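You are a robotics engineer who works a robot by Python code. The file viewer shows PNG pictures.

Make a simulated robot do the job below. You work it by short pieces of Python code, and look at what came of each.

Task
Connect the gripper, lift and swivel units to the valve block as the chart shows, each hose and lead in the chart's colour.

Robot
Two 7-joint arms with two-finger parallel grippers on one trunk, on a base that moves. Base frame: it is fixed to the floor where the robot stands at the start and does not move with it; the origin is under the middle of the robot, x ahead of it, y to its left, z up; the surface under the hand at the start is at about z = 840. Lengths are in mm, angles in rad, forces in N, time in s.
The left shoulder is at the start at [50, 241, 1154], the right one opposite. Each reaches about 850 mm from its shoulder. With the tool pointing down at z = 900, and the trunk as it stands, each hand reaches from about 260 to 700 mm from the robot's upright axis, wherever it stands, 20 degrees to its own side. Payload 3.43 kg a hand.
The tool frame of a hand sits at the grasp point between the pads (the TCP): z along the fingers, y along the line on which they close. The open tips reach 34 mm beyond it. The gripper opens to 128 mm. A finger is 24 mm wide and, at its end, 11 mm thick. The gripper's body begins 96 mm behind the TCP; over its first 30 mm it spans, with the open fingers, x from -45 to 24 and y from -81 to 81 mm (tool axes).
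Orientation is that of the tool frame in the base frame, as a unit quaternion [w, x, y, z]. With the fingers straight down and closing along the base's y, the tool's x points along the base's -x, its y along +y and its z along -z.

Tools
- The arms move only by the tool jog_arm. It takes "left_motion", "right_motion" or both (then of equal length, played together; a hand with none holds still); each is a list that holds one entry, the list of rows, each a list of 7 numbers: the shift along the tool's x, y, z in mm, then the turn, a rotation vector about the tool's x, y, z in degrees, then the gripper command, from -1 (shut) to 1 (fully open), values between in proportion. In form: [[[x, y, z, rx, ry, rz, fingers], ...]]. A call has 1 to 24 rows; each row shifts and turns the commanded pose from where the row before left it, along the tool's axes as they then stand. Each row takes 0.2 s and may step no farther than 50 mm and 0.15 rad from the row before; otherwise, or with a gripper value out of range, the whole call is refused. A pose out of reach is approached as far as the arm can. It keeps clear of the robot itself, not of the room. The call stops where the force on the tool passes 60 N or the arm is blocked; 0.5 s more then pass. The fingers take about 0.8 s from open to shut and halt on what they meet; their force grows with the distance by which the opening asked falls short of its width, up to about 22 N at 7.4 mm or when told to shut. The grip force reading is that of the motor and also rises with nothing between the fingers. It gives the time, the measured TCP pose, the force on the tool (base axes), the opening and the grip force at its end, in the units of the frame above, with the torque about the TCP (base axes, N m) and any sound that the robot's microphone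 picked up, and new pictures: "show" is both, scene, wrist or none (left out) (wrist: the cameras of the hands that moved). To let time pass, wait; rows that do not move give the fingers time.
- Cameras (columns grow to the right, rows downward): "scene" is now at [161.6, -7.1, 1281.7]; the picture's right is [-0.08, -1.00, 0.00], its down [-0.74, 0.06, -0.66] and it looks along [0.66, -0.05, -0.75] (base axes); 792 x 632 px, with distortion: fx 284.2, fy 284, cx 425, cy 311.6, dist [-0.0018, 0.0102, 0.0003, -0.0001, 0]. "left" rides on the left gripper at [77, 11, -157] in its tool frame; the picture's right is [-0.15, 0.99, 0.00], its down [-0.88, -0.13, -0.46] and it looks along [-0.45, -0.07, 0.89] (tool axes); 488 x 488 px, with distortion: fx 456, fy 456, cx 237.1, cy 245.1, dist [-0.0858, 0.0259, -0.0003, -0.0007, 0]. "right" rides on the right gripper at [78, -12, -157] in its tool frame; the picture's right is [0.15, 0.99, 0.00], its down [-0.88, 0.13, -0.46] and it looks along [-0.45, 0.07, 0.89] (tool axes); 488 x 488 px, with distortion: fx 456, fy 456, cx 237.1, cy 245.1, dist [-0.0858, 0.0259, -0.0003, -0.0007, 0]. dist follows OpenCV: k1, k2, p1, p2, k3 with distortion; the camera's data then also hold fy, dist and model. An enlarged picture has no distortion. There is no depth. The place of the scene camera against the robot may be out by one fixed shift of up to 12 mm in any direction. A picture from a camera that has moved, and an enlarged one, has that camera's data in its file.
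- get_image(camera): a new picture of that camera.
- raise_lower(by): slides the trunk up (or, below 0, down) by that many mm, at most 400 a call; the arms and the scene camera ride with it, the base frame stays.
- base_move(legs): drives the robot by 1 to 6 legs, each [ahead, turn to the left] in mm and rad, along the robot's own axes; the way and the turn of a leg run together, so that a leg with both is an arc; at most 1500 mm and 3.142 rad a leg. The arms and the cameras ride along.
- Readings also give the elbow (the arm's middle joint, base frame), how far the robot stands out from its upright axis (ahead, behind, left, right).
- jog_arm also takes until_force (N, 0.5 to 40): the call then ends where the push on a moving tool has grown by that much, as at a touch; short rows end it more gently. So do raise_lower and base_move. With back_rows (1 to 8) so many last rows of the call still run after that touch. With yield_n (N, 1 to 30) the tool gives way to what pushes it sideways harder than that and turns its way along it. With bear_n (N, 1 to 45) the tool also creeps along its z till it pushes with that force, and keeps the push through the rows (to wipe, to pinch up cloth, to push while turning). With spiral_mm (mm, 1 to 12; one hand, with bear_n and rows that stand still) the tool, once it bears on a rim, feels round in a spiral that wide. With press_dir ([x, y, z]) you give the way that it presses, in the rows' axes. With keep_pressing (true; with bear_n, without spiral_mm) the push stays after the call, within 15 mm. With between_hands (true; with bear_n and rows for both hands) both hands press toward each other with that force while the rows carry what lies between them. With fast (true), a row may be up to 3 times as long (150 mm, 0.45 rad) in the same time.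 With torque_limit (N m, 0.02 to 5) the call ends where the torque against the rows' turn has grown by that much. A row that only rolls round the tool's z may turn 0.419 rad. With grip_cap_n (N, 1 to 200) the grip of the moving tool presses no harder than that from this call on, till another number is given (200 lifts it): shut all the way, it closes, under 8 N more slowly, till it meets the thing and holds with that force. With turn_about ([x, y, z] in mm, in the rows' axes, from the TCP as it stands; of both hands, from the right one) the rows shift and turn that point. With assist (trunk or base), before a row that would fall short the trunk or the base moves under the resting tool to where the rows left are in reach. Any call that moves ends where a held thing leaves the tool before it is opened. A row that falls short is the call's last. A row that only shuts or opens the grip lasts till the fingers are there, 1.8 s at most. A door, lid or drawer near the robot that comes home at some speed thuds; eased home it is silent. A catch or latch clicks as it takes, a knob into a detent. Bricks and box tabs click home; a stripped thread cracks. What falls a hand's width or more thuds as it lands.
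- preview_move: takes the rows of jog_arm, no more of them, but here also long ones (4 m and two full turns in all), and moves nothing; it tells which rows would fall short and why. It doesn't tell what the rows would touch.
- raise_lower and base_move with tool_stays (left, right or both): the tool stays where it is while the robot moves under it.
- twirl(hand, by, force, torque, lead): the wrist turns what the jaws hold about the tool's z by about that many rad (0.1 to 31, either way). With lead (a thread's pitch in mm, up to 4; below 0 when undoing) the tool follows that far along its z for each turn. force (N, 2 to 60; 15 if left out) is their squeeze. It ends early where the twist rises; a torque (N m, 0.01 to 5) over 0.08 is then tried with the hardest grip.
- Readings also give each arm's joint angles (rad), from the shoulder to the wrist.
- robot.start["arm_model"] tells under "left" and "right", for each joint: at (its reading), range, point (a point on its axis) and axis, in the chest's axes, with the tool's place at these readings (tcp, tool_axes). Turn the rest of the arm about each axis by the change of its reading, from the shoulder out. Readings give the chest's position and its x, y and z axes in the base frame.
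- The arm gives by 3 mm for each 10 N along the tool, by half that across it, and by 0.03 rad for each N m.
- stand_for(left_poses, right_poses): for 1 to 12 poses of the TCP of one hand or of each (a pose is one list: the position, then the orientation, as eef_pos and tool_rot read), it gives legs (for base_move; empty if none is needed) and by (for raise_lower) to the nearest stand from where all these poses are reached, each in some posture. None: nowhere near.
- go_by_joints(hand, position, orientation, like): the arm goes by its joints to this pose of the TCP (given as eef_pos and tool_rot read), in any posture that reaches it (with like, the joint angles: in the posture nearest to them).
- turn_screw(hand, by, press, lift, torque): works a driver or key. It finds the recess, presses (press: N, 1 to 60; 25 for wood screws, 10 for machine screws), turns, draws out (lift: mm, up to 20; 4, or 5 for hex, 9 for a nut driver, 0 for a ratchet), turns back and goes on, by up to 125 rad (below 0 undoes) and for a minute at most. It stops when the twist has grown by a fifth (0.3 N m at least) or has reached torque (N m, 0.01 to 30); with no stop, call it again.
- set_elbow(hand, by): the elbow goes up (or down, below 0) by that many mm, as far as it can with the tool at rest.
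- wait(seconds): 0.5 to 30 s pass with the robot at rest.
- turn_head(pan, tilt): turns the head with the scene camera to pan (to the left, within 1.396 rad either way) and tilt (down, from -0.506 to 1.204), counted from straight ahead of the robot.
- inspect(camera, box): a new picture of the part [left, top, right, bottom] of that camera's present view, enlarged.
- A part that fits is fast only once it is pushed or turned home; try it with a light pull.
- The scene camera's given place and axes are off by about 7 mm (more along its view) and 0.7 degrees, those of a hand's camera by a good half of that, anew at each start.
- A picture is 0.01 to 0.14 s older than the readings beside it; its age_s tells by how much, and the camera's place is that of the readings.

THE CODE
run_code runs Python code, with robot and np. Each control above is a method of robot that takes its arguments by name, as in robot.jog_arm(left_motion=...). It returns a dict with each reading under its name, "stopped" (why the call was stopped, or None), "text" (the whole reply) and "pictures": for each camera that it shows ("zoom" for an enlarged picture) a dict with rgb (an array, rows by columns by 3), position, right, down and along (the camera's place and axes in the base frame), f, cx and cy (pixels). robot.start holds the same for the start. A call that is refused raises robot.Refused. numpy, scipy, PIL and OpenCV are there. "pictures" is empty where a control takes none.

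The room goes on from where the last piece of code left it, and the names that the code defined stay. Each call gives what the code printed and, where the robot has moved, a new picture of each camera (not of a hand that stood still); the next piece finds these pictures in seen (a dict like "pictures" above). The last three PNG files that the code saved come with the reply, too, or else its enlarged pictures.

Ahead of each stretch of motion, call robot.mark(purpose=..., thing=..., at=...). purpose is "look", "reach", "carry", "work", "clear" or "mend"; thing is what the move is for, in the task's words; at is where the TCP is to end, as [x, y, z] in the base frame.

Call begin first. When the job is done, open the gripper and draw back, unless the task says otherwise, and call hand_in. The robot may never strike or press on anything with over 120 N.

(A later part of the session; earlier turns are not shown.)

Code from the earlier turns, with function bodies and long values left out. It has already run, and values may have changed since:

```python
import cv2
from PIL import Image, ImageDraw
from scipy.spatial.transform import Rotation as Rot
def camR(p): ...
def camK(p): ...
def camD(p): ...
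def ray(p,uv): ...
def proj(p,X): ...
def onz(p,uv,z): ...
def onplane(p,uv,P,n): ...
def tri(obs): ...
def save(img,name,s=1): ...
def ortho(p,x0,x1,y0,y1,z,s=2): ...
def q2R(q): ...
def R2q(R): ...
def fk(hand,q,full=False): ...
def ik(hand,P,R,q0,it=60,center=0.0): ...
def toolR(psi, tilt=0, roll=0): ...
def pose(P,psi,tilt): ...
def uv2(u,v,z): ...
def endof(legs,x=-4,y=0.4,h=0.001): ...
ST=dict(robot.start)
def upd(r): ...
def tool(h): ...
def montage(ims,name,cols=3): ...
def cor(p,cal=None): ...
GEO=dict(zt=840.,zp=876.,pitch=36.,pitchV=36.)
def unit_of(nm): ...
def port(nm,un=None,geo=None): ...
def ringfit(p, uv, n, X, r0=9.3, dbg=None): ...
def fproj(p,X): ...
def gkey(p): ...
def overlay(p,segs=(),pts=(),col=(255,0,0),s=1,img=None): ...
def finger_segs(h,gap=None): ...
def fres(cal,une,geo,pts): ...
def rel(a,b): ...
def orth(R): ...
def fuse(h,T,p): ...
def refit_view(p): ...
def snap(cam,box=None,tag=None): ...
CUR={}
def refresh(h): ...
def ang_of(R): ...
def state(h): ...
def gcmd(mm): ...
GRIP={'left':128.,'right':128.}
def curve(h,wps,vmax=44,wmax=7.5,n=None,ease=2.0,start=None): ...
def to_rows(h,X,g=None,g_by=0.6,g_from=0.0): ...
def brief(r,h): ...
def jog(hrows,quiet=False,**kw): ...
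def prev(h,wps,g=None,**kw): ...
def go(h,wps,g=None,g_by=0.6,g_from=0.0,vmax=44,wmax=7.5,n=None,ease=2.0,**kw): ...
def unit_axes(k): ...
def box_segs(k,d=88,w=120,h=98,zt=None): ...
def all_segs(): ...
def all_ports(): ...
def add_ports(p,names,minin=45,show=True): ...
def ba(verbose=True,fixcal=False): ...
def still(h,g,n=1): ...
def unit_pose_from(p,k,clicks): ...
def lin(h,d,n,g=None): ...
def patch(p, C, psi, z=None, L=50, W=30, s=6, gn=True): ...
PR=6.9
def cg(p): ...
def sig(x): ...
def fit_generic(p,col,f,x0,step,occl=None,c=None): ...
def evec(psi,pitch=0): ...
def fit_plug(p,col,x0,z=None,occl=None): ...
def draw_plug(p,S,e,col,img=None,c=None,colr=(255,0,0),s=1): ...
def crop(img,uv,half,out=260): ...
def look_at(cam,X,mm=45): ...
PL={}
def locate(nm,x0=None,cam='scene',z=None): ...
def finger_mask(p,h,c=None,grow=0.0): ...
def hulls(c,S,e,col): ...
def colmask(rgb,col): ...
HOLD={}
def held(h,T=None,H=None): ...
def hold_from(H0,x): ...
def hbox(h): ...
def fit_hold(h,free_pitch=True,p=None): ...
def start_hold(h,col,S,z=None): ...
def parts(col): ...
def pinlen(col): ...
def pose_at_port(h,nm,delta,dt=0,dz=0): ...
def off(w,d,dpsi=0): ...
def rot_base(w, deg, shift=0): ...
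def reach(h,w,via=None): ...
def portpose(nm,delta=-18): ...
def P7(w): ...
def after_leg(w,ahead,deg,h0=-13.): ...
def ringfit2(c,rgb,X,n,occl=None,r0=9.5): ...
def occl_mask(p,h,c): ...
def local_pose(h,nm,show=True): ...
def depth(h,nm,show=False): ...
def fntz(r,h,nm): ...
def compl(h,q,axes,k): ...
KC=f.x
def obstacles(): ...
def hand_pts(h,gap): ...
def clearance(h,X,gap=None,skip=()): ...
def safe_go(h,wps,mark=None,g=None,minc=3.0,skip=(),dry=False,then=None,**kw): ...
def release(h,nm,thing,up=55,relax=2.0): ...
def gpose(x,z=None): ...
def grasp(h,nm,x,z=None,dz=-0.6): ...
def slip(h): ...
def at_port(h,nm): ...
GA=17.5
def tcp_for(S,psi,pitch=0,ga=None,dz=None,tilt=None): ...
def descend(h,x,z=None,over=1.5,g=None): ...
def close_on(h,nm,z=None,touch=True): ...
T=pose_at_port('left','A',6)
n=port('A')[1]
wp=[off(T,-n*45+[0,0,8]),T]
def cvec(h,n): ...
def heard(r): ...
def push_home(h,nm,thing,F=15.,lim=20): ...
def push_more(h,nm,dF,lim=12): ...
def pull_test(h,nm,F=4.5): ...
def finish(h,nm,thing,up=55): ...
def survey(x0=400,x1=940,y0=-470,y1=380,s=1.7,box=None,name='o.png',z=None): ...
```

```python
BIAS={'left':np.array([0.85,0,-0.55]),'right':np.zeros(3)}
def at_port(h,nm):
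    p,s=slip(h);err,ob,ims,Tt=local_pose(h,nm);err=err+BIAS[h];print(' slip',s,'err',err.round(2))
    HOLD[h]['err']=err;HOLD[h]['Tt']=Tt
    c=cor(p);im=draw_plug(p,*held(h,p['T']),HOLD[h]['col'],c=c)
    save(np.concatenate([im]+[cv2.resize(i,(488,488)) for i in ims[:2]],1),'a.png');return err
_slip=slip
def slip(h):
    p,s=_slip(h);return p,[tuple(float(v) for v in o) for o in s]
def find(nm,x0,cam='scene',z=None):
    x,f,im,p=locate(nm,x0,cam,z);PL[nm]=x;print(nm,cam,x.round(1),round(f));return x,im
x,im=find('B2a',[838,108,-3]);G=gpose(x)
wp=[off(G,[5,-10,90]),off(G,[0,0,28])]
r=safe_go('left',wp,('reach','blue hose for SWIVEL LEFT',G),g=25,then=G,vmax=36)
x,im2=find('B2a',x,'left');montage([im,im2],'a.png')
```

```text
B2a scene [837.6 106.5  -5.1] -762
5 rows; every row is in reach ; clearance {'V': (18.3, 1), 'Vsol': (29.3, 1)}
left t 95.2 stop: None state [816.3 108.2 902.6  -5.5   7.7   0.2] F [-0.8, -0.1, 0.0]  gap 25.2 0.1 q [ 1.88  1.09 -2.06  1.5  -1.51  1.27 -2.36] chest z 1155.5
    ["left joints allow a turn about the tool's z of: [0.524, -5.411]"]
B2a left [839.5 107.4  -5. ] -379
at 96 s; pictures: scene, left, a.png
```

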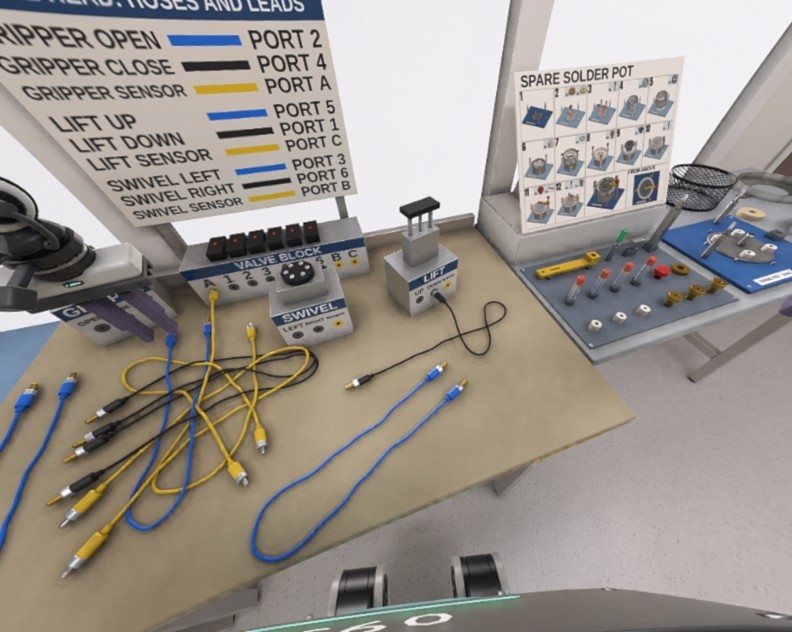

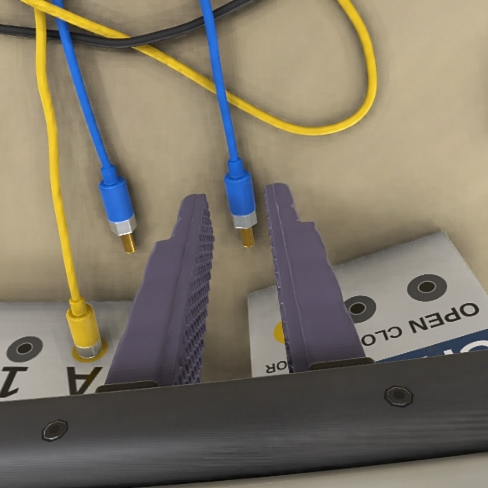

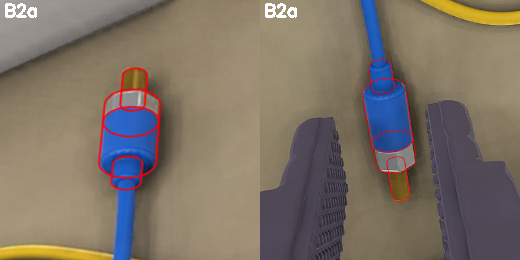

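```python
def pick(h,nm,x,g=None):
    r=descend(h,x,g=g);Fz=r[h+'_mean force'][2] if h+'_mean force' in r else r[h+'_force'][2]
    if r['stopped'] or state(h)[2]>gpose(x)[2]+2.5: raise RuntimeError('descent stopped')
    if Fz<0.8:
        r=jog({h:lin(h,[0,0,-1.6],1)+still(h,GRIP[h],2)},show='none');Fz=r[h+'_mean force'][2]
    im=close_on(h,nm,touch=Fz>0.8)
    if not 11.5<ST[h+'_finger_gap']<14.5: raise RuntimeError('gap')
    return im
im0=pick('left','B2a',x);save(im0,'b.png')
T=pose_at_port('left','SL',6);n=port('SL')[1];st=state('left')
wp=[off(st,[-3,-3,62]),np.r_[715,20,950,-20,T[4],0],np.r_[610,-40,940,-20,T[4],0],off(T,-n*38+[0,0,6]),T]
r=safe_go('left',wp,('carry','blue hose to SWIVEL LEFT'),vmax=26,then=off(T,n*28))
err=at_port('left','SL')
```

```text
left t 99.9 stop: None state [818.6 108.  875.2  -5.1   8.1  -0.1] F [-0.9, 0.6, 1.8] [0.09, -0.3, 1.36] gap 25.3 0.1 q [ 1.81  1.09 -2.07  1.49 -1.54  1.2  -2.35] chest z 1155.6
    ["left joints allow a turn about the tool's z of: [0.524, -5.411]"]
 off [ 0.6 -1.2  0.8 -0.1  0.1 -0.1]
left t 100.9 stop: None state [818.7 108.5 875.6  -4.7   8.2  -0. ] F [0.2, 0.9, 2.1] [0.22, 0.23, 2.29] gap 12.8 22.2 q [ 1.81  1.09 -2.07  1.49 -1.54  1.2  -2.34] chest z 1155.5
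    ["left joints allow a turn about the tool's z of: [0.524, -5.411]"]
hold S [-18.1   0.   31.3] x [0.74 0.03 0.  ]
16 rows; every row is in reach ; clearance {'S': (6.0, 16)}
left t 105.4 stop: None state [628.3 -89.9 906.3 -11.4   8.   -0.1] F [-0.3, 0.6, 0.5]  gap 12.6 21.9 q [ 1.89  0.69 -2.    1.97 -1.57  1.26 -1.6 ] chest z 1154.8
    ["left joints allow a turn about the tool's z of: [1.396, -4.538]"]
rings [('SL', [-0.46, 0.76], 55), ('SS', [-0.46, 0.7], 120)] corr ntz [-0.03  0.33 -0.56] cost 0.2 
 tip-port (n,t,z) [-6.84  0.12 -1.98] axis t,z deg [-0.34 -0.16]
 slip [(1.11, 0.0, 0.88), (1.0, 2.67, 0.97)] err [-5.99  0.12 -2.53]
at 105 s; pictures: scene, left, b.png, a.png
```

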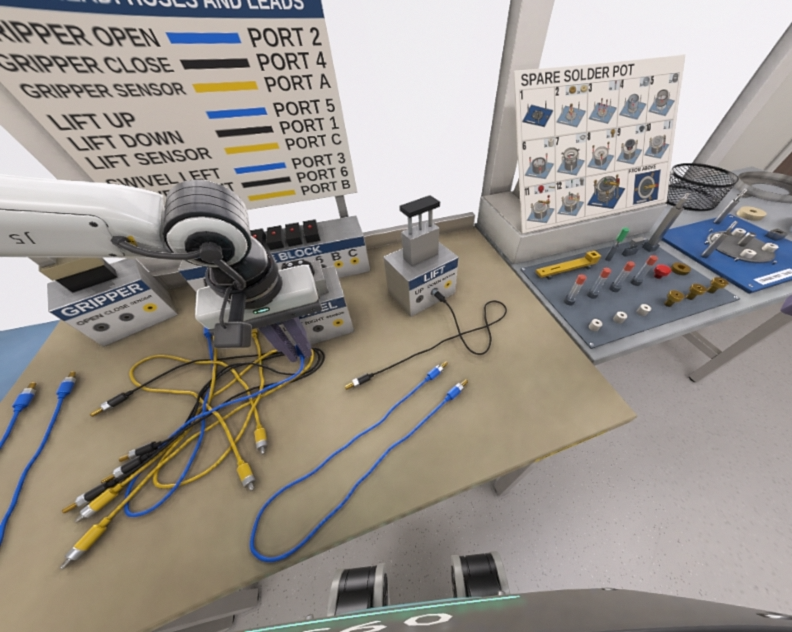

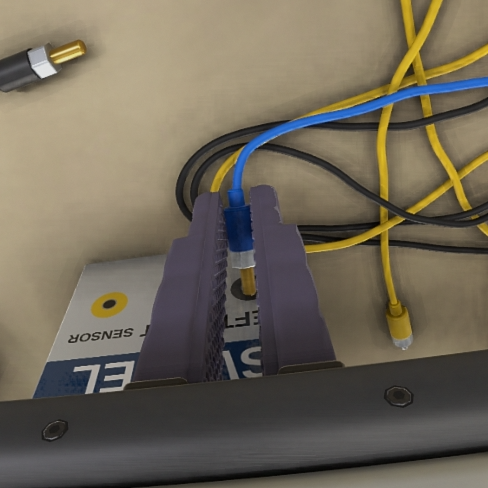

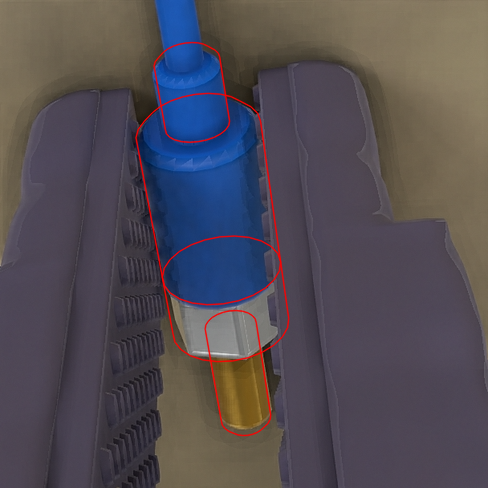

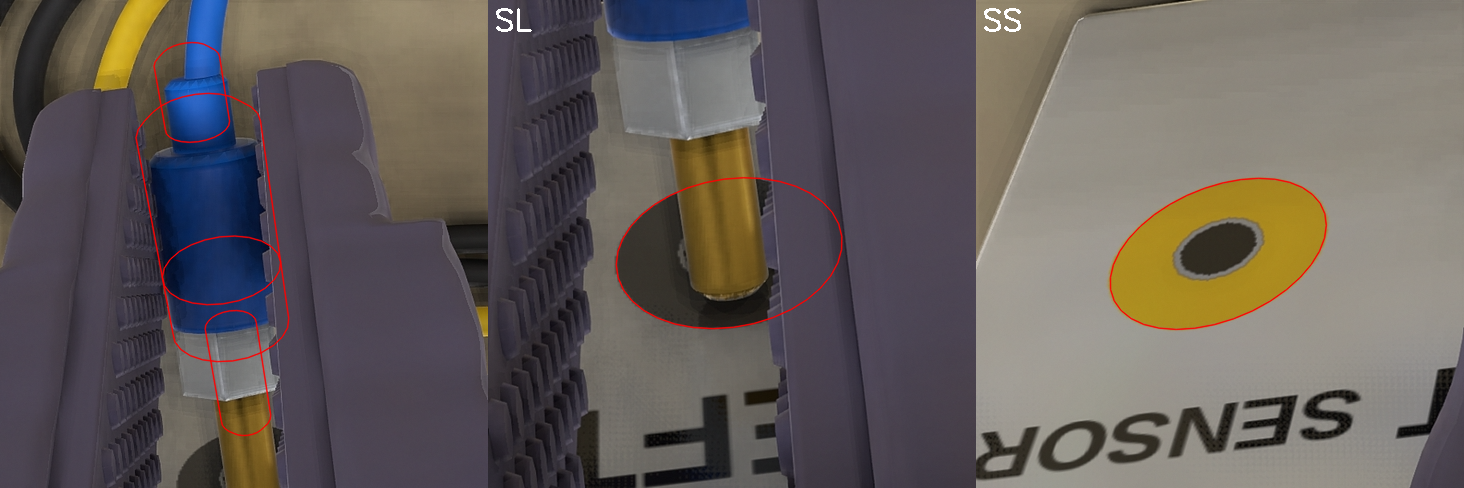

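```python
def hbox(h): return [192,175,302,305] if h=='left' else [179,170,289,300]
def hold_full(H0,x):
    e0=H0['e0'];up=np.array([-e0[2],0,e0[0]]);Gp=H0['S0']-e0*H0['ga']+up*x[3];Rr=Rot.from_rotvec([0,-np.radians(x[2]),0]).as_matrix();e=Rr@e0
    return dict(H0,S=Gp+e*(H0['ga']+x[0])+[0,x[1],0],e=e,xf=np.array(x))
p=snap('left',hbox('left'));c=cor(p);H0=HOLD['left'];oc=finger_mask(p,'left',c,0.3);ims=[]
for x0 in ([3,0,30,0],[3,0,40,0],[0,0,35,4]):
    x,f=fit_generic(p,'B',lambda x:held('left',p['T'],hold_full(H0,x)),x0,[1.5,0.7,4,2],oc,c);H=hold_full(H0,x);print(x,f,H['S'],H['e']);ims.append(draw_plug(p,*held('left',p['T'],H),'B',c=c))
montage(ims,'a.png')
ps=snap('scene',[235,300,367,405]);save(draw_plug(ps,*held('left',None,H),'B'),'b.png')
ps=snap('scene',[40,330,330,580]);save(ps['rgb'],'c.png')
```

```text
[ 6.981  0.161 21.04  -3.892] -323.2090759277344 [-23.312   0.161  27.14 ] [-0.975  0.    -0.223]
[ 6.835  0.308 26.913 -3.721] -311.1416931152344 [-22.514   0.308  24.605] [-0.947  0.    -0.322]
[ 7.664  0.139 21.805 -4.971] -307.0118408203125 [-23.748   0.139  27.728] [-0.972  0.    -0.236]
at 105 s; pictures: a.png, b.png, c.png
```

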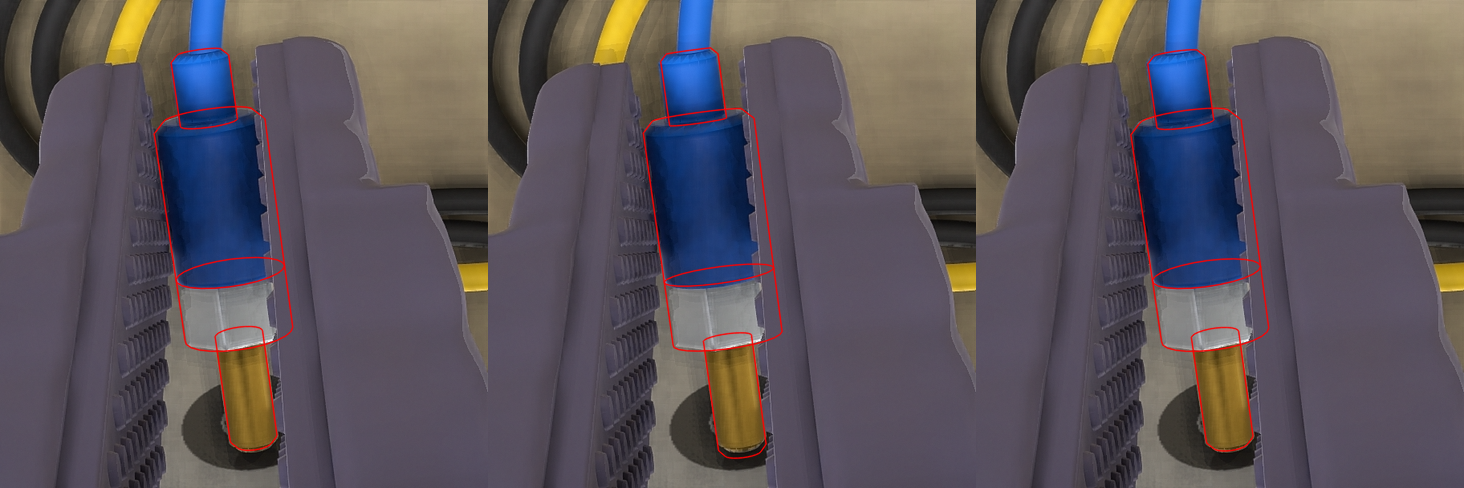

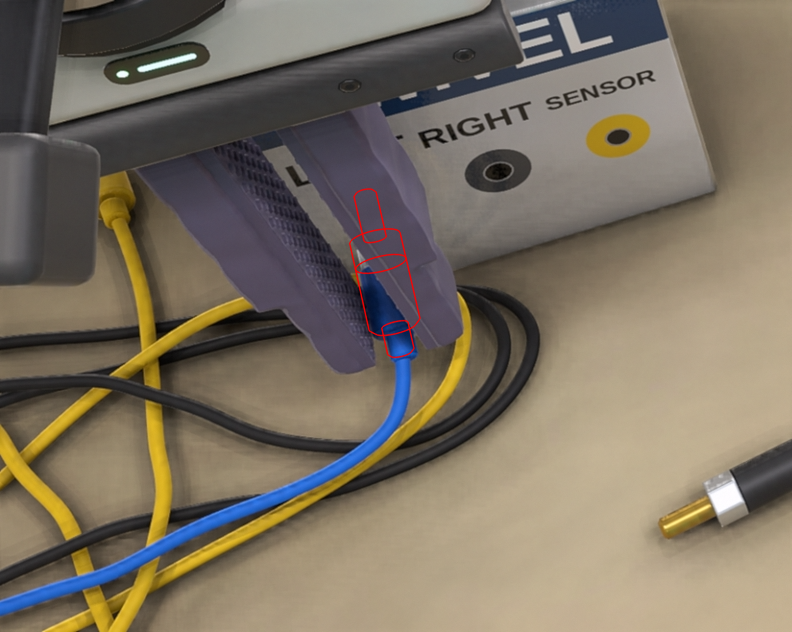

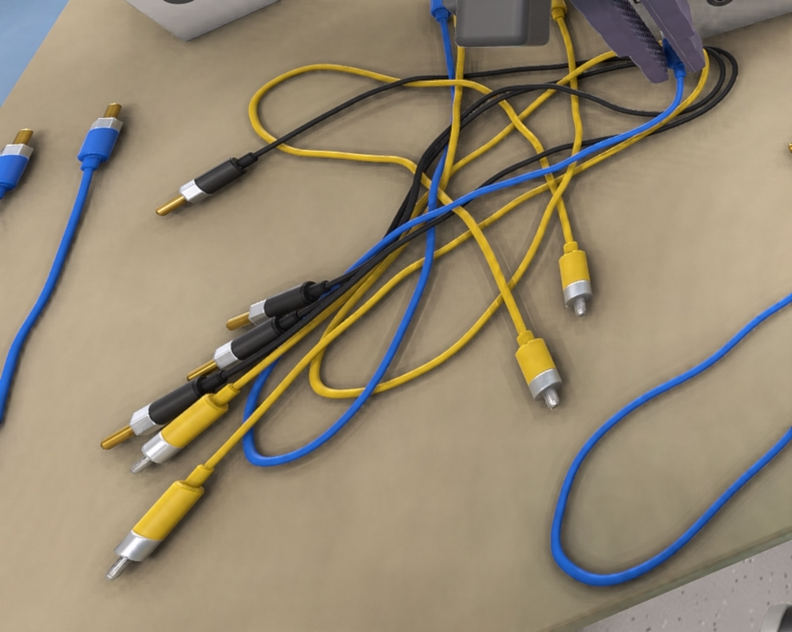

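```python
HOLD['left']=hold_full(H0,[6.9,0.2,23,-3.8])
st=state('left');W=np.r_[556,-76,881,-14,8,0]
robot.mark(purpose='mend',thing='blue hose for SWIVEL LEFT',at=[556,-76,876])
r=go('left',[np.r_[565,-78,912,-14,8,0],W],vmax=12,until_force=6,show='none')
p=snap('left',hbox('left'));save(p['rgb'],'a.png')
if not r['stopped']:
    r=jog({'left':still('left',20,2)},show='none')
    P,R=CUR['left'];x0=np.r_[P[:2]+evec(-14)[:2]*27,-14];x,im=find('B2a',x0,'left');save(im,'b.png');print(gpose(x),state('left'))
```

```text
left t 109.2 stop: None state [555.3 -76.6 882.5 -13.4   8.3  -0. ] F [1.3, -0.4, 1.1]  gap 12.6 22.4 q [ 1.87  0.67 -2.04  2.21 -1.7   1.24 -1.35] chest z 1154.3
    ["left joints allow a turn about the tool's z of: [1.571, -4.363]"]
left t 110.6 stop: None state [555.2 -77.4 881.2 -13.9   8.2   0.1] F [-0.4, -0.3, 0.8] [0.3, -0.03, 0.92] gap 20.6 0.3 q [ 1.87  0.67 -2.04  2.21 -1.7   1.23 -1.36] chest z 1154.3
    ["left joints allow a turn about the tool's z of: [1.571, -4.363]"]
B2a left [582.5 -93.1 -36.4] -358
[565.155 -80.344 875.909 -36.372   8.      0.   ] [555.152 -77.398 881.205 -13.863   8.224   0.078]
at 111 s; pictures: scene, left, a.png, b.png
```

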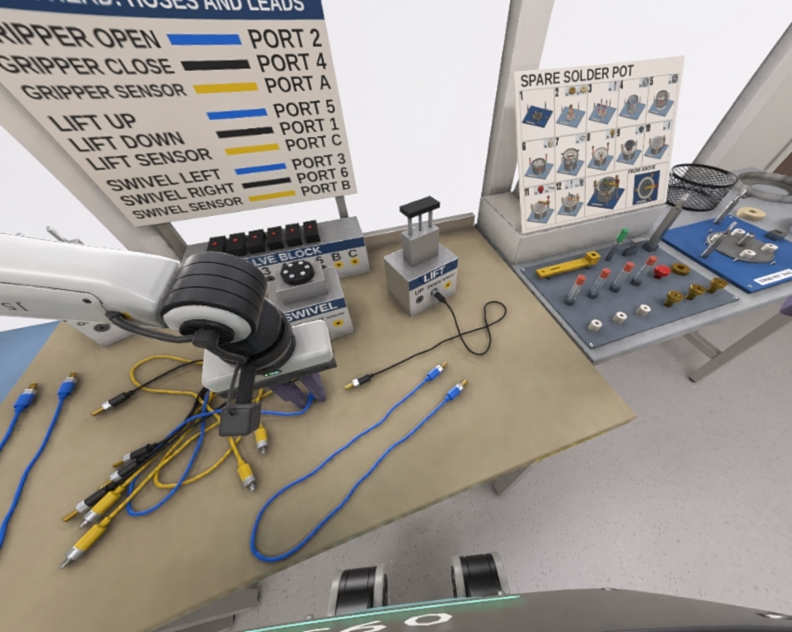

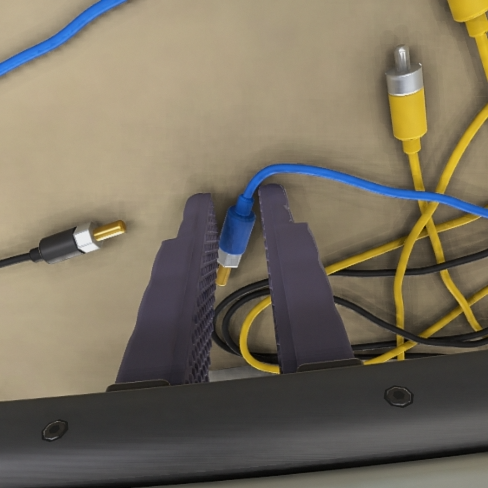

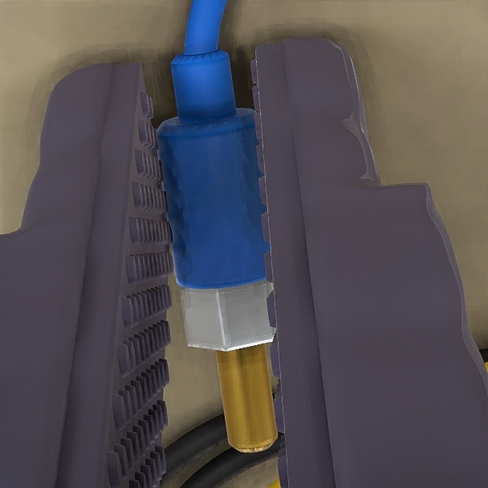

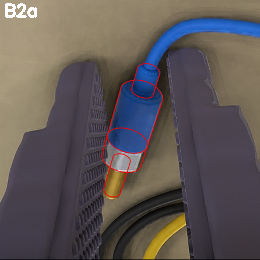

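```python
HOLD['left']=None
Cb=np.r_[x[:2],0]-evec(x[2])*17.5;xx=np.r_[(Cb+evec(-27)*17.5)[:2],-27]
G=off(gpose(xx),[0,0,-1.8]);X=curve('left',[G],n=3)
r=jog({'left':to_rows('left',X,21)+still('left',21,2)},show='none',until_force=9)
x,im=find('B2a',x,'left');save(im,'b.png');P,R=CUR['left'];print(R.T@(np.r_[x[:2],847.5]-P))
```

```text
left t 112.6 stop: None state [564.9 -80.3 875.1 -27.    8.    0.1] F [-1.3, 0.9, 4.4] [-0.99, 0.74, 4.44] gap 20.3 0.0 q [ 1.85  0.69 -2.05  2.18 -1.71  1.19 -1.63] chest z 1154.3
    ["left joints allow a turn about the tool's z of: [1.396, -4.712]"]
B2a left [585.1 -98.9 -49.9] -354
[-22.387  -7.443  30.985]
at 113 s; pictures: scene, left, b.png
```

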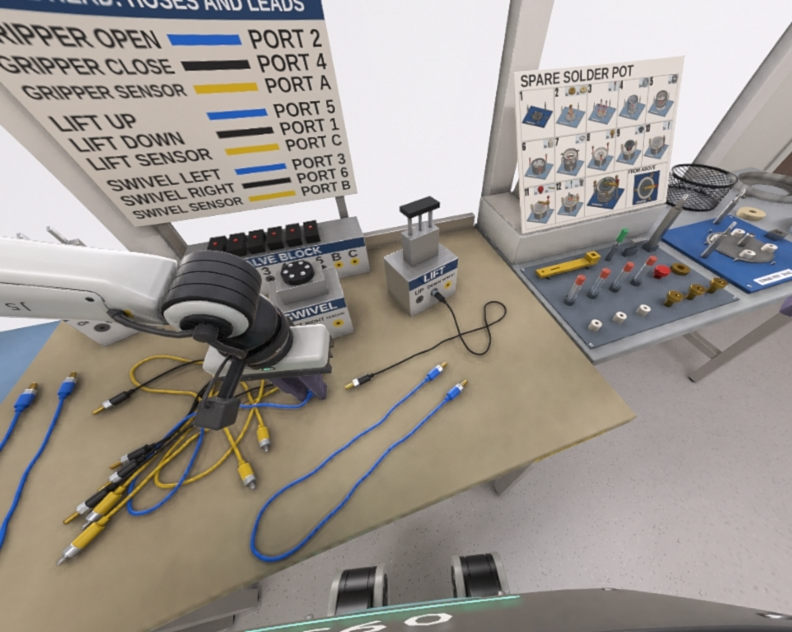

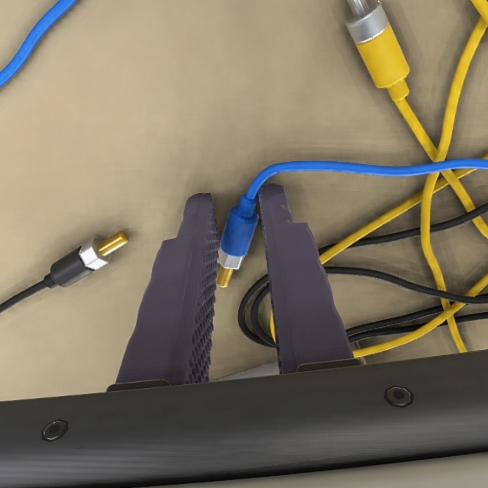

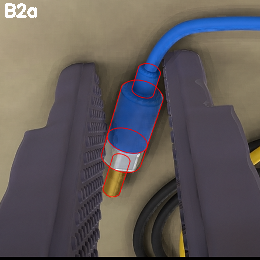

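```python
def close_on(h,nm,z=None,touch=True,a0=0.):
    r=jog({h:still(h,0,1)},show='none');P,R=CUR[h];st=state(h);tl=np.radians(st[4]);e=evec(st[3])
    if touch and z is None: zz=34-(PR-12*np.sin(tl))/np.cos(tl)
    else: zz=((GEO['zt']+PR if z is None else z)-P[2])/R[2,2]
    start_hold(h,nm[0],P+R[:,2]*zz+e*GA);HOLD[h]['x']=np.array([a0,0,0.]);H,im,p=fit_hold(h,False);HOLD[h]=H;H['name']=nm;H['ref']=p
    print('hold S',H['S'].round(1),'x',H['x'].round(2));return im
im0=close_on('left','B2a',a0=6);save(im0,'b.png')
T=pose_at_port('left','SL',6);n=port('SL')[1];st=state('left')
wp=[off(st,[4,0,30]),off(T,-n*30+[0,0,3]),T]
X=safe_go('left',wp,dry=True,vmax=10,then=off(T,n*28))
```

```text
left t 116.2 stop: None state [566.2 -80.2 874.9 -27.    7.9  -0. ] F [-1.0, 0.5, 3.6] [-0.65, 0.91, 3.81] gap 12.3 21.9 q [ 1.85  0.69 -2.05  2.18 -1.7   1.19 -1.64] chest z 1154.3
    ["left joints allow a turn about the tool's z of: [1.396, -4.712]"]
hold S [-26.7   0.1  32.4] x [9.44 0.05 0.  ]
9 rows; every row is in reach ; clearance {'S': (6.0, 9)}
at 117 s; pictures: scene, left, b.png
```

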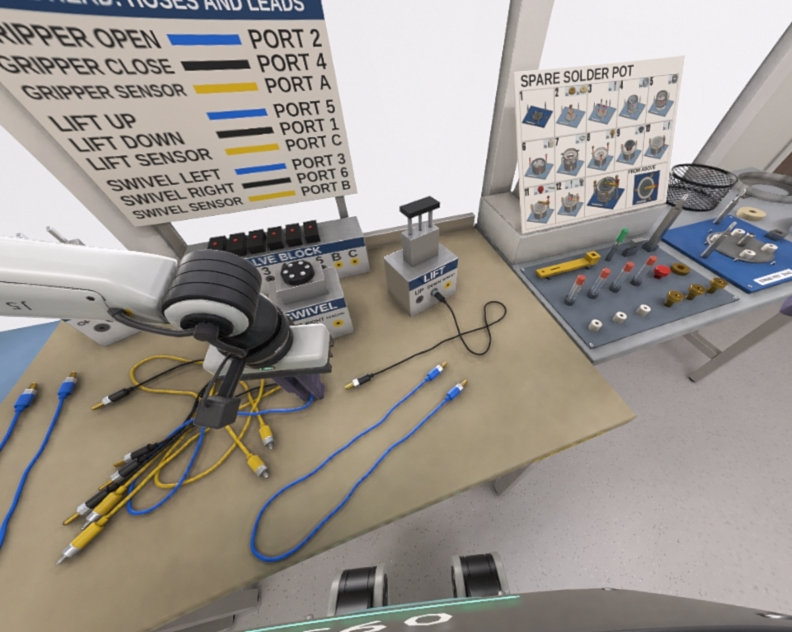

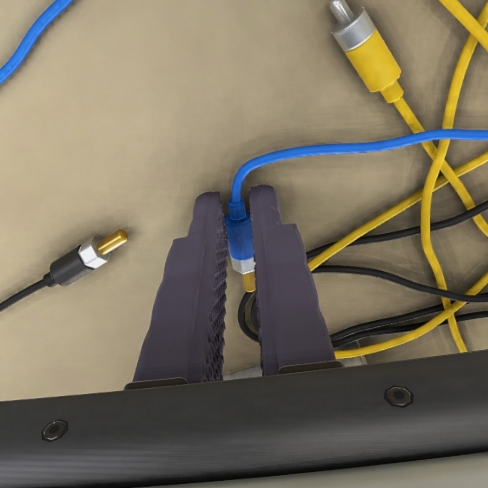

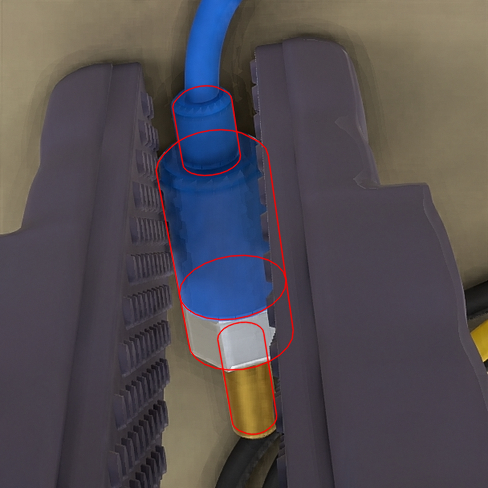

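```python
r=safe_go('left',wp,('carry','blue hose to SWIVEL LEFT'),vmax=10,then=off(T,n*28))
err=at_port('left','SL')
```

```text
9 rows; every row is in reach ; clearance {'S': (6.0, 9)}
left t 121.8 stop: None state [619.7 -87.1 906.6 -10.9   8.1  -0.3] F [0.0, -0.1, -0.4]  gap 12.3 22.0 q [ 1.9   0.7  -2.01  2.   -1.57  1.26 -1.56] chest z 1154.5
    ["left joints allow a turn about the tool's z of: [1.396, -4.538]"]
rings [('SL', [-0.58, -0.62], 59), ('SS', [-0.77, -0.6], 119)] corr ntz [0.31 0.41 0.13] cost 0.2 
 tip-port (n,t,z) [-6.66  1.5  -0.53] axis t,z deg [0.2  0.28]
 slip [(0.11, 0.0, 0.94), (-0.11, 0.0, 0.96)] err [-5.81  1.5  -1.08]
at 123 s; pictures: scene, left, a.png
```

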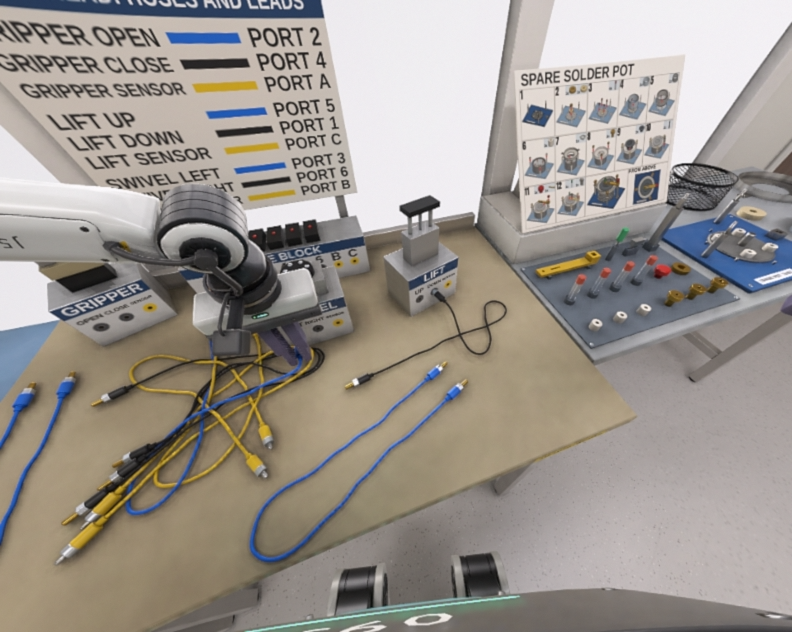

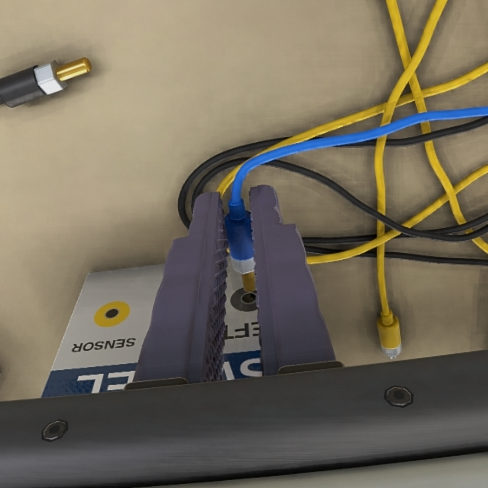

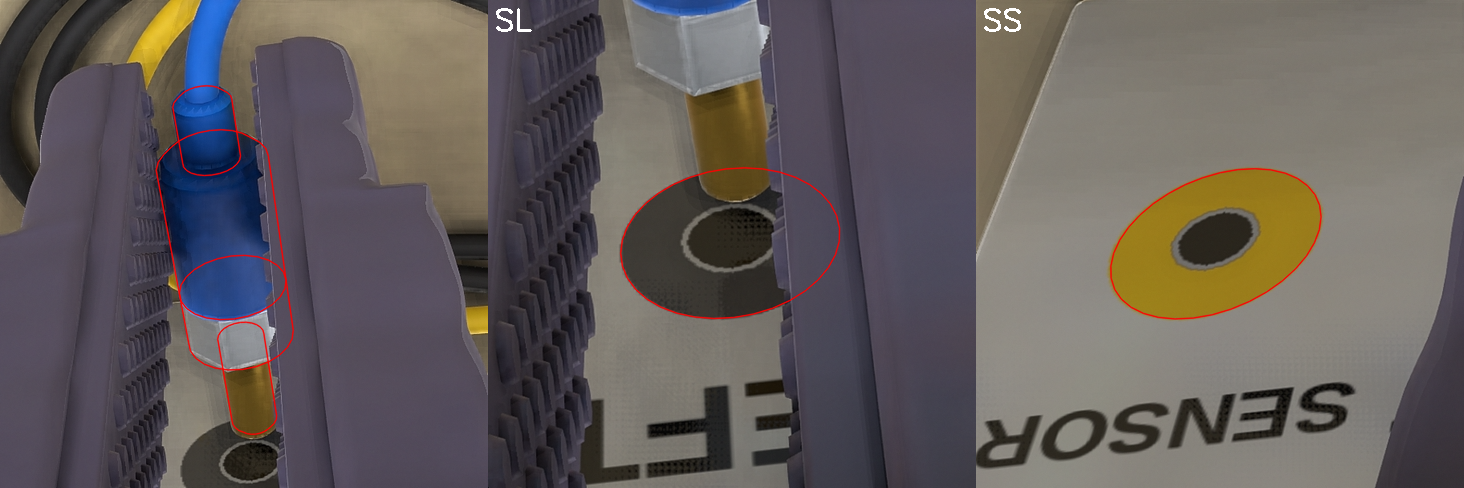

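```python
r=push_home('left','SL','blue hose into SWIVEL LEFT',F=14.5);save(HOLD['left']['img'],'a.png')
```

```text
left t 125.2 stop: None state [640.7 -92.4 909.4 -10.9   6.4   0.4] F [-16.3, 6.6, 1.2] [-16.99, 7.22, 0.92] gap 12.3 22.0 q [ 1.9   0.67 -2.02  1.89 -1.51  1.26 -1.67] chest z 1152.5
    ["left joints allow a turn about the tool's z of: [1.222, -4.712]", 'heard: snap']
 F ntz [-18.1   3.8   0.9] tip [14.06  0.21 -0.3 ] slip [(0.0, -0.11, 0.9), (0.0, -0.11, 0.91)]
at 126 s; pictures: scene, left, a.png
```

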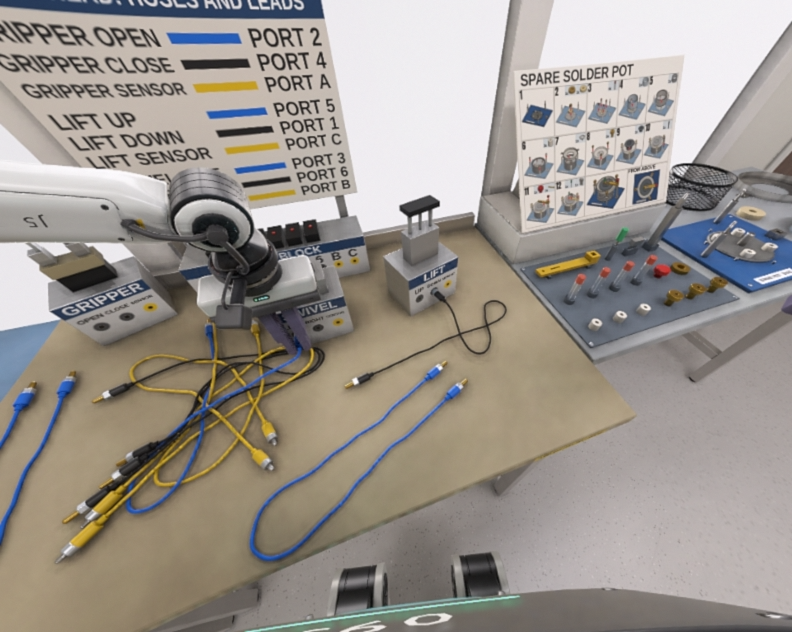

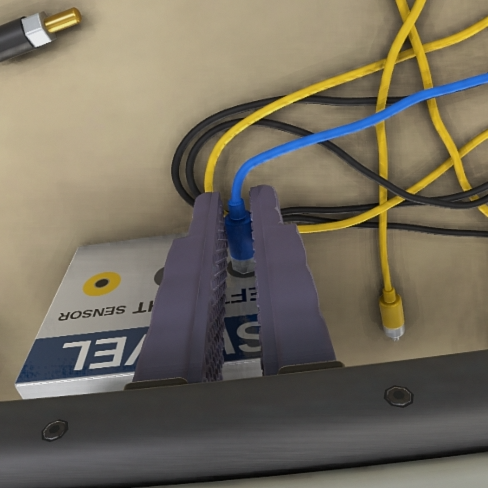

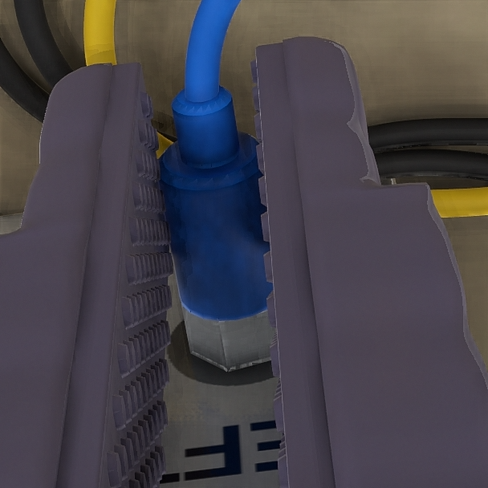

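```python
r=finish('left','SL','blue hose in SWIVEL LEFT',up=75)
survey(400,940,-250,380,2)
```

```text
left t 129.7 stop: None state [639.2 -92.1 907.4 -10.6   8.4  -0. ] F [8.3, 1.2, -0.8] [8.62, 0.5, -1.77] gap 12.3 21.9 q [ 1.91  0.68 -2.02  1.94 -1.56  1.25 -1.61] chest z 1153.0
    ["left joints allow a turn about the tool's z of: [1.396, -4.538]"]
 pull F ntz [ 8.4  2.1 -1.8] tip [13.54  0.38  0.6 ] slip [(0.11, -0.11, 0.92), (0.0, -0.11, 0.94)] HOLDS
left t 132.1 stop: None state [631.9 -91.1 982.4 -10.7   8.    0.1] F [-0.7, 0.2, -0.4]  gap 26.3 0.0 q [ 2.03  0.7  -1.92  1.93 -1.4   1.4  -1.66] chest z 1153.0
    ["left joints allow a turn about the tool's z of: [1.222, -4.887]"]
at 135 s; pictures: scene, left, o.png
```

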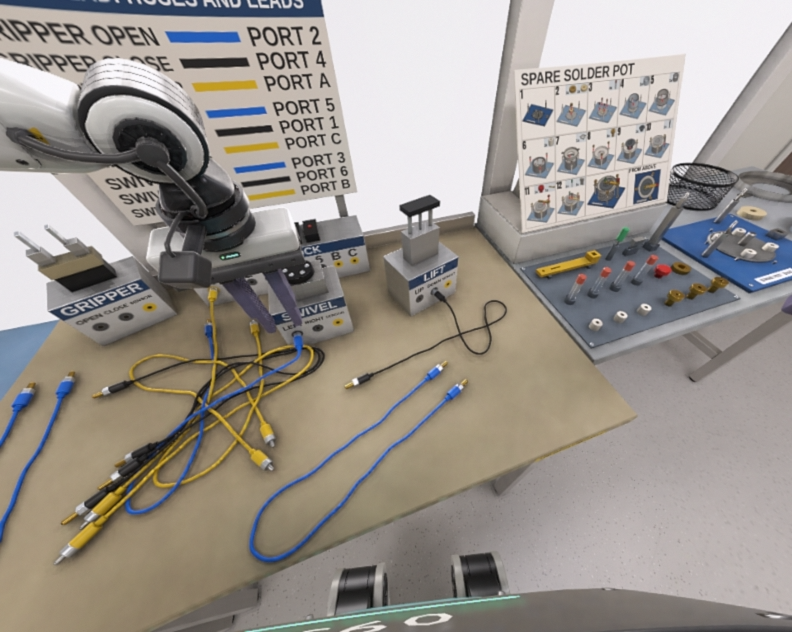

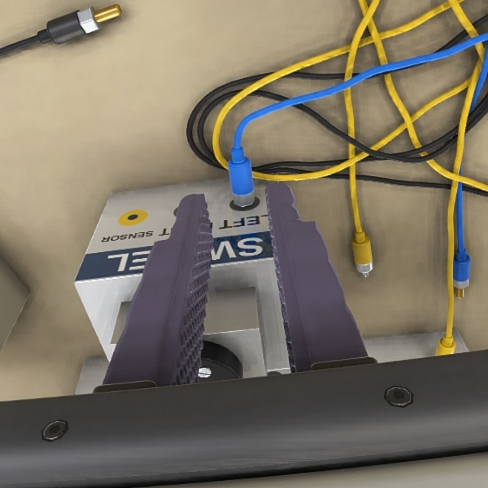

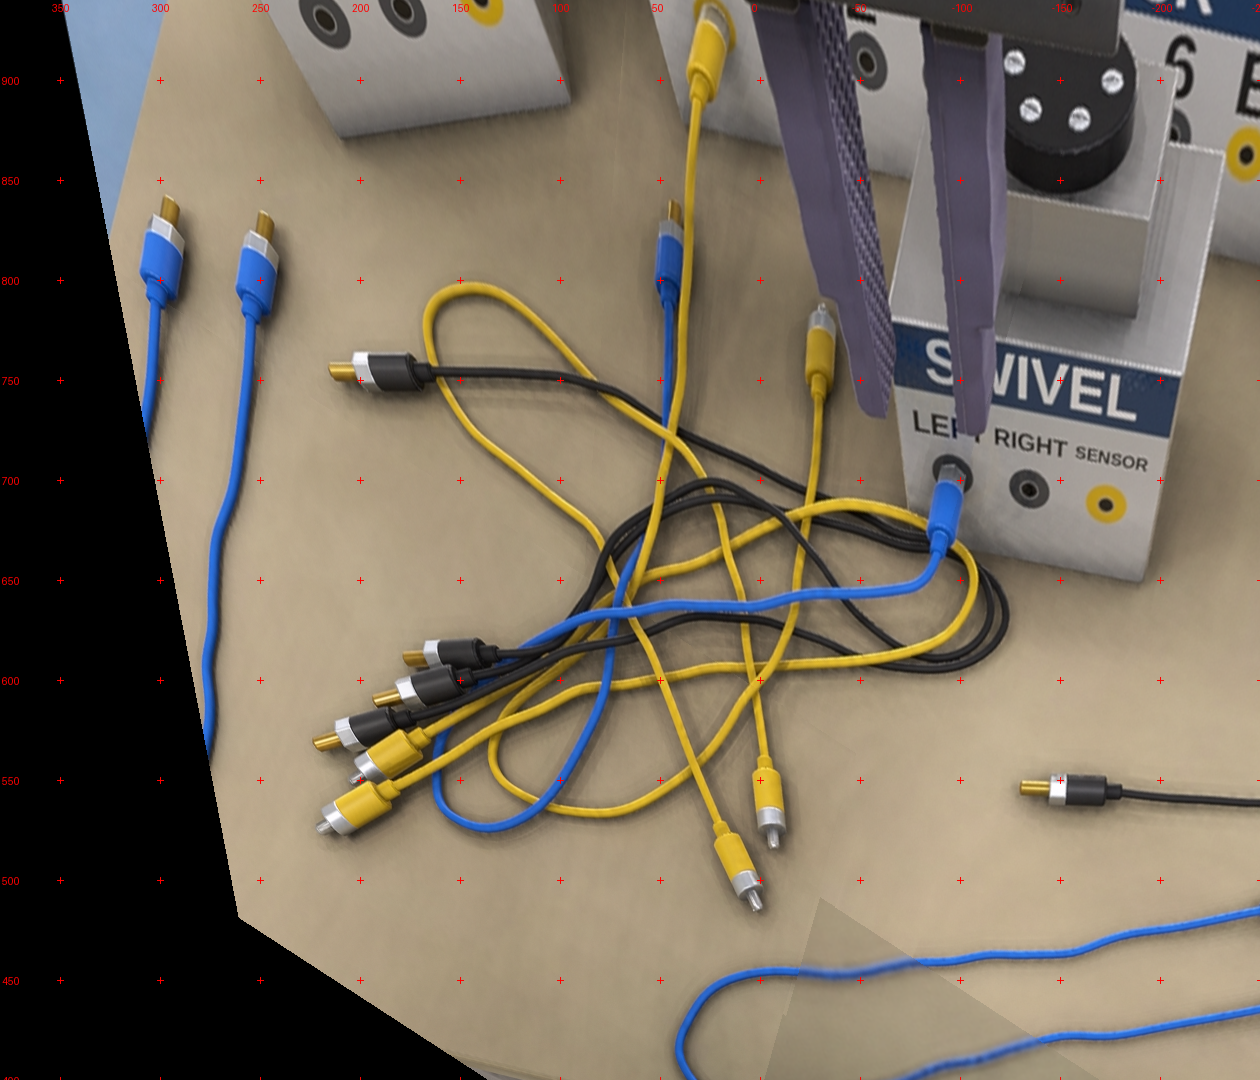

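```python
save(snap('scene',[75,405,207,510])['rgb'],'a.png');save(snap('scene',[160,345,292,450])['rgb'],'b.png')
save(snap('left',[300,0,488,200])['rgb'],'c.png',1.5)
```

```text
at 135 s; pictures: a.png, b.png, c.png
```

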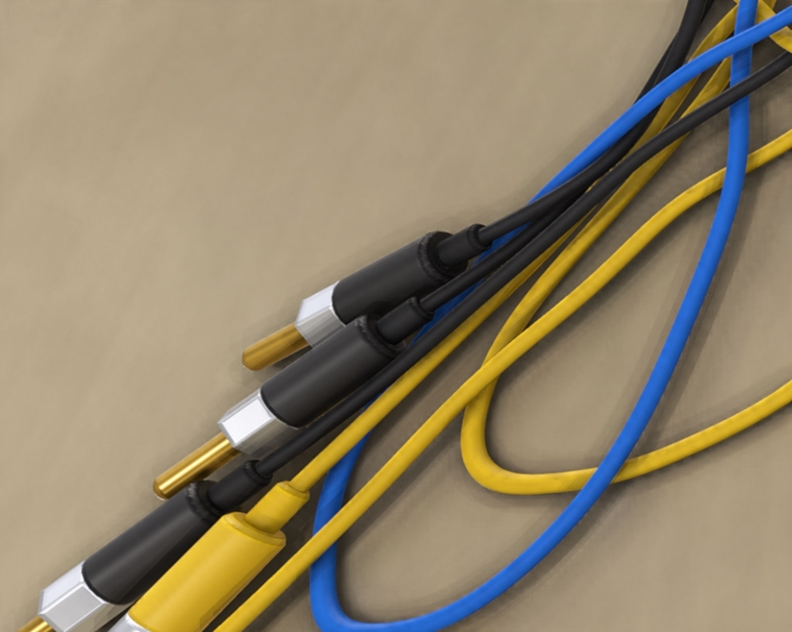

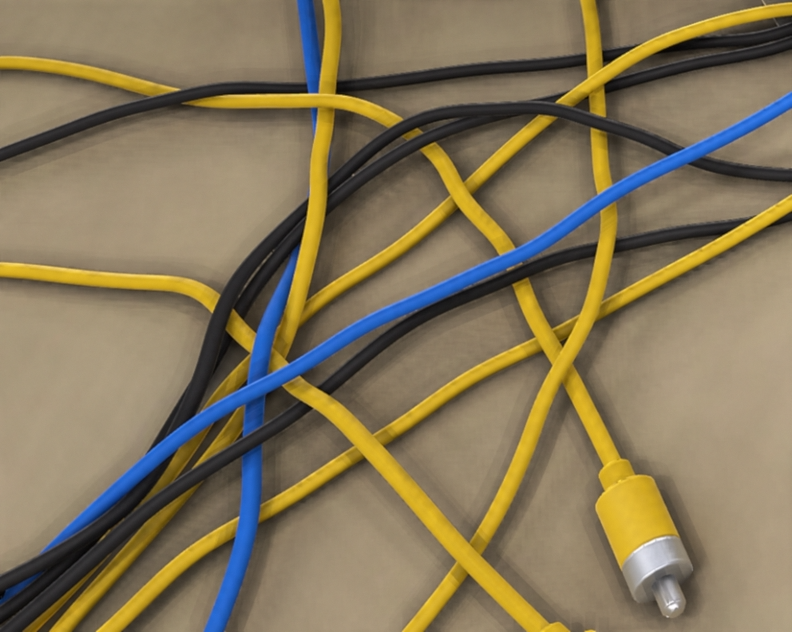

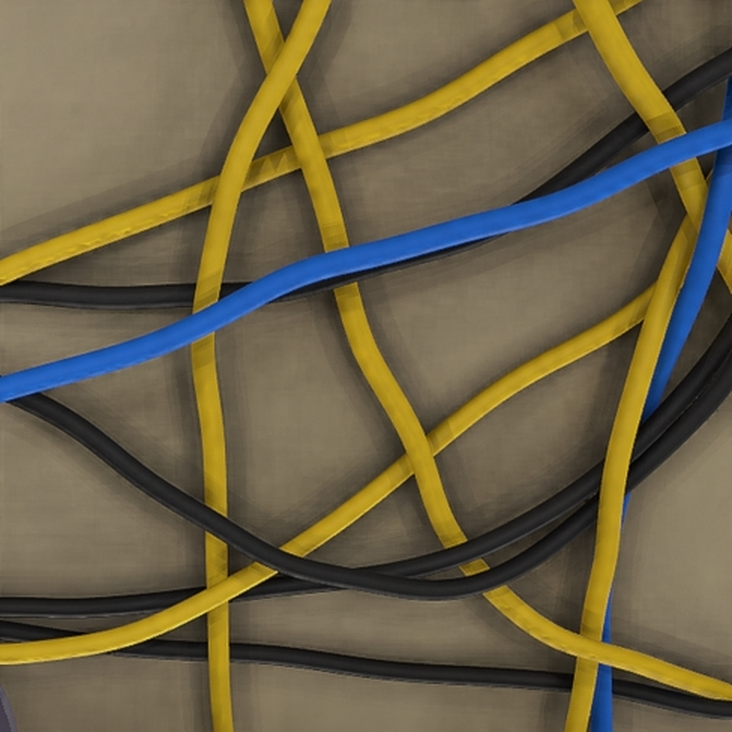

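```python
x,im=find('Y1b',[778,-30,-3]);G=gpose(x)
wp=[np.r_[640,-25,990,-6,8,0],off(G,[-8,2,85]),off(G,[0,0,28])]
r=safe_go('left',wp,('reach','yellow lead for GRIPPER SENSOR',G),g=25,then=G,vmax=36)
x,im2=find('Y1b',x,'left');montage([im,im2],'a.png')
```

```text
Y1b scene [772.7 -31.3  -2.7] -421
7 rows; every row is in reach ; clearance {'S': (15.4, 3)}
left t 136.4 stop: None state [749.2 -32.  904.   -2.8   7.8  -0.1] F [0.5, -0.7, 1.0]  gap 25.2 0.1 q [ 1.87  0.81 -2.04  1.64 -1.51  1.26 -1.9 ] chest z 1152.6
    ["left joints allow a turn about the tool's z of: [1.047, -4.887]"]
Y1b left [775.3 -31.   -2.5] -325
at 137 s; pictures: scene, left, a.png
```

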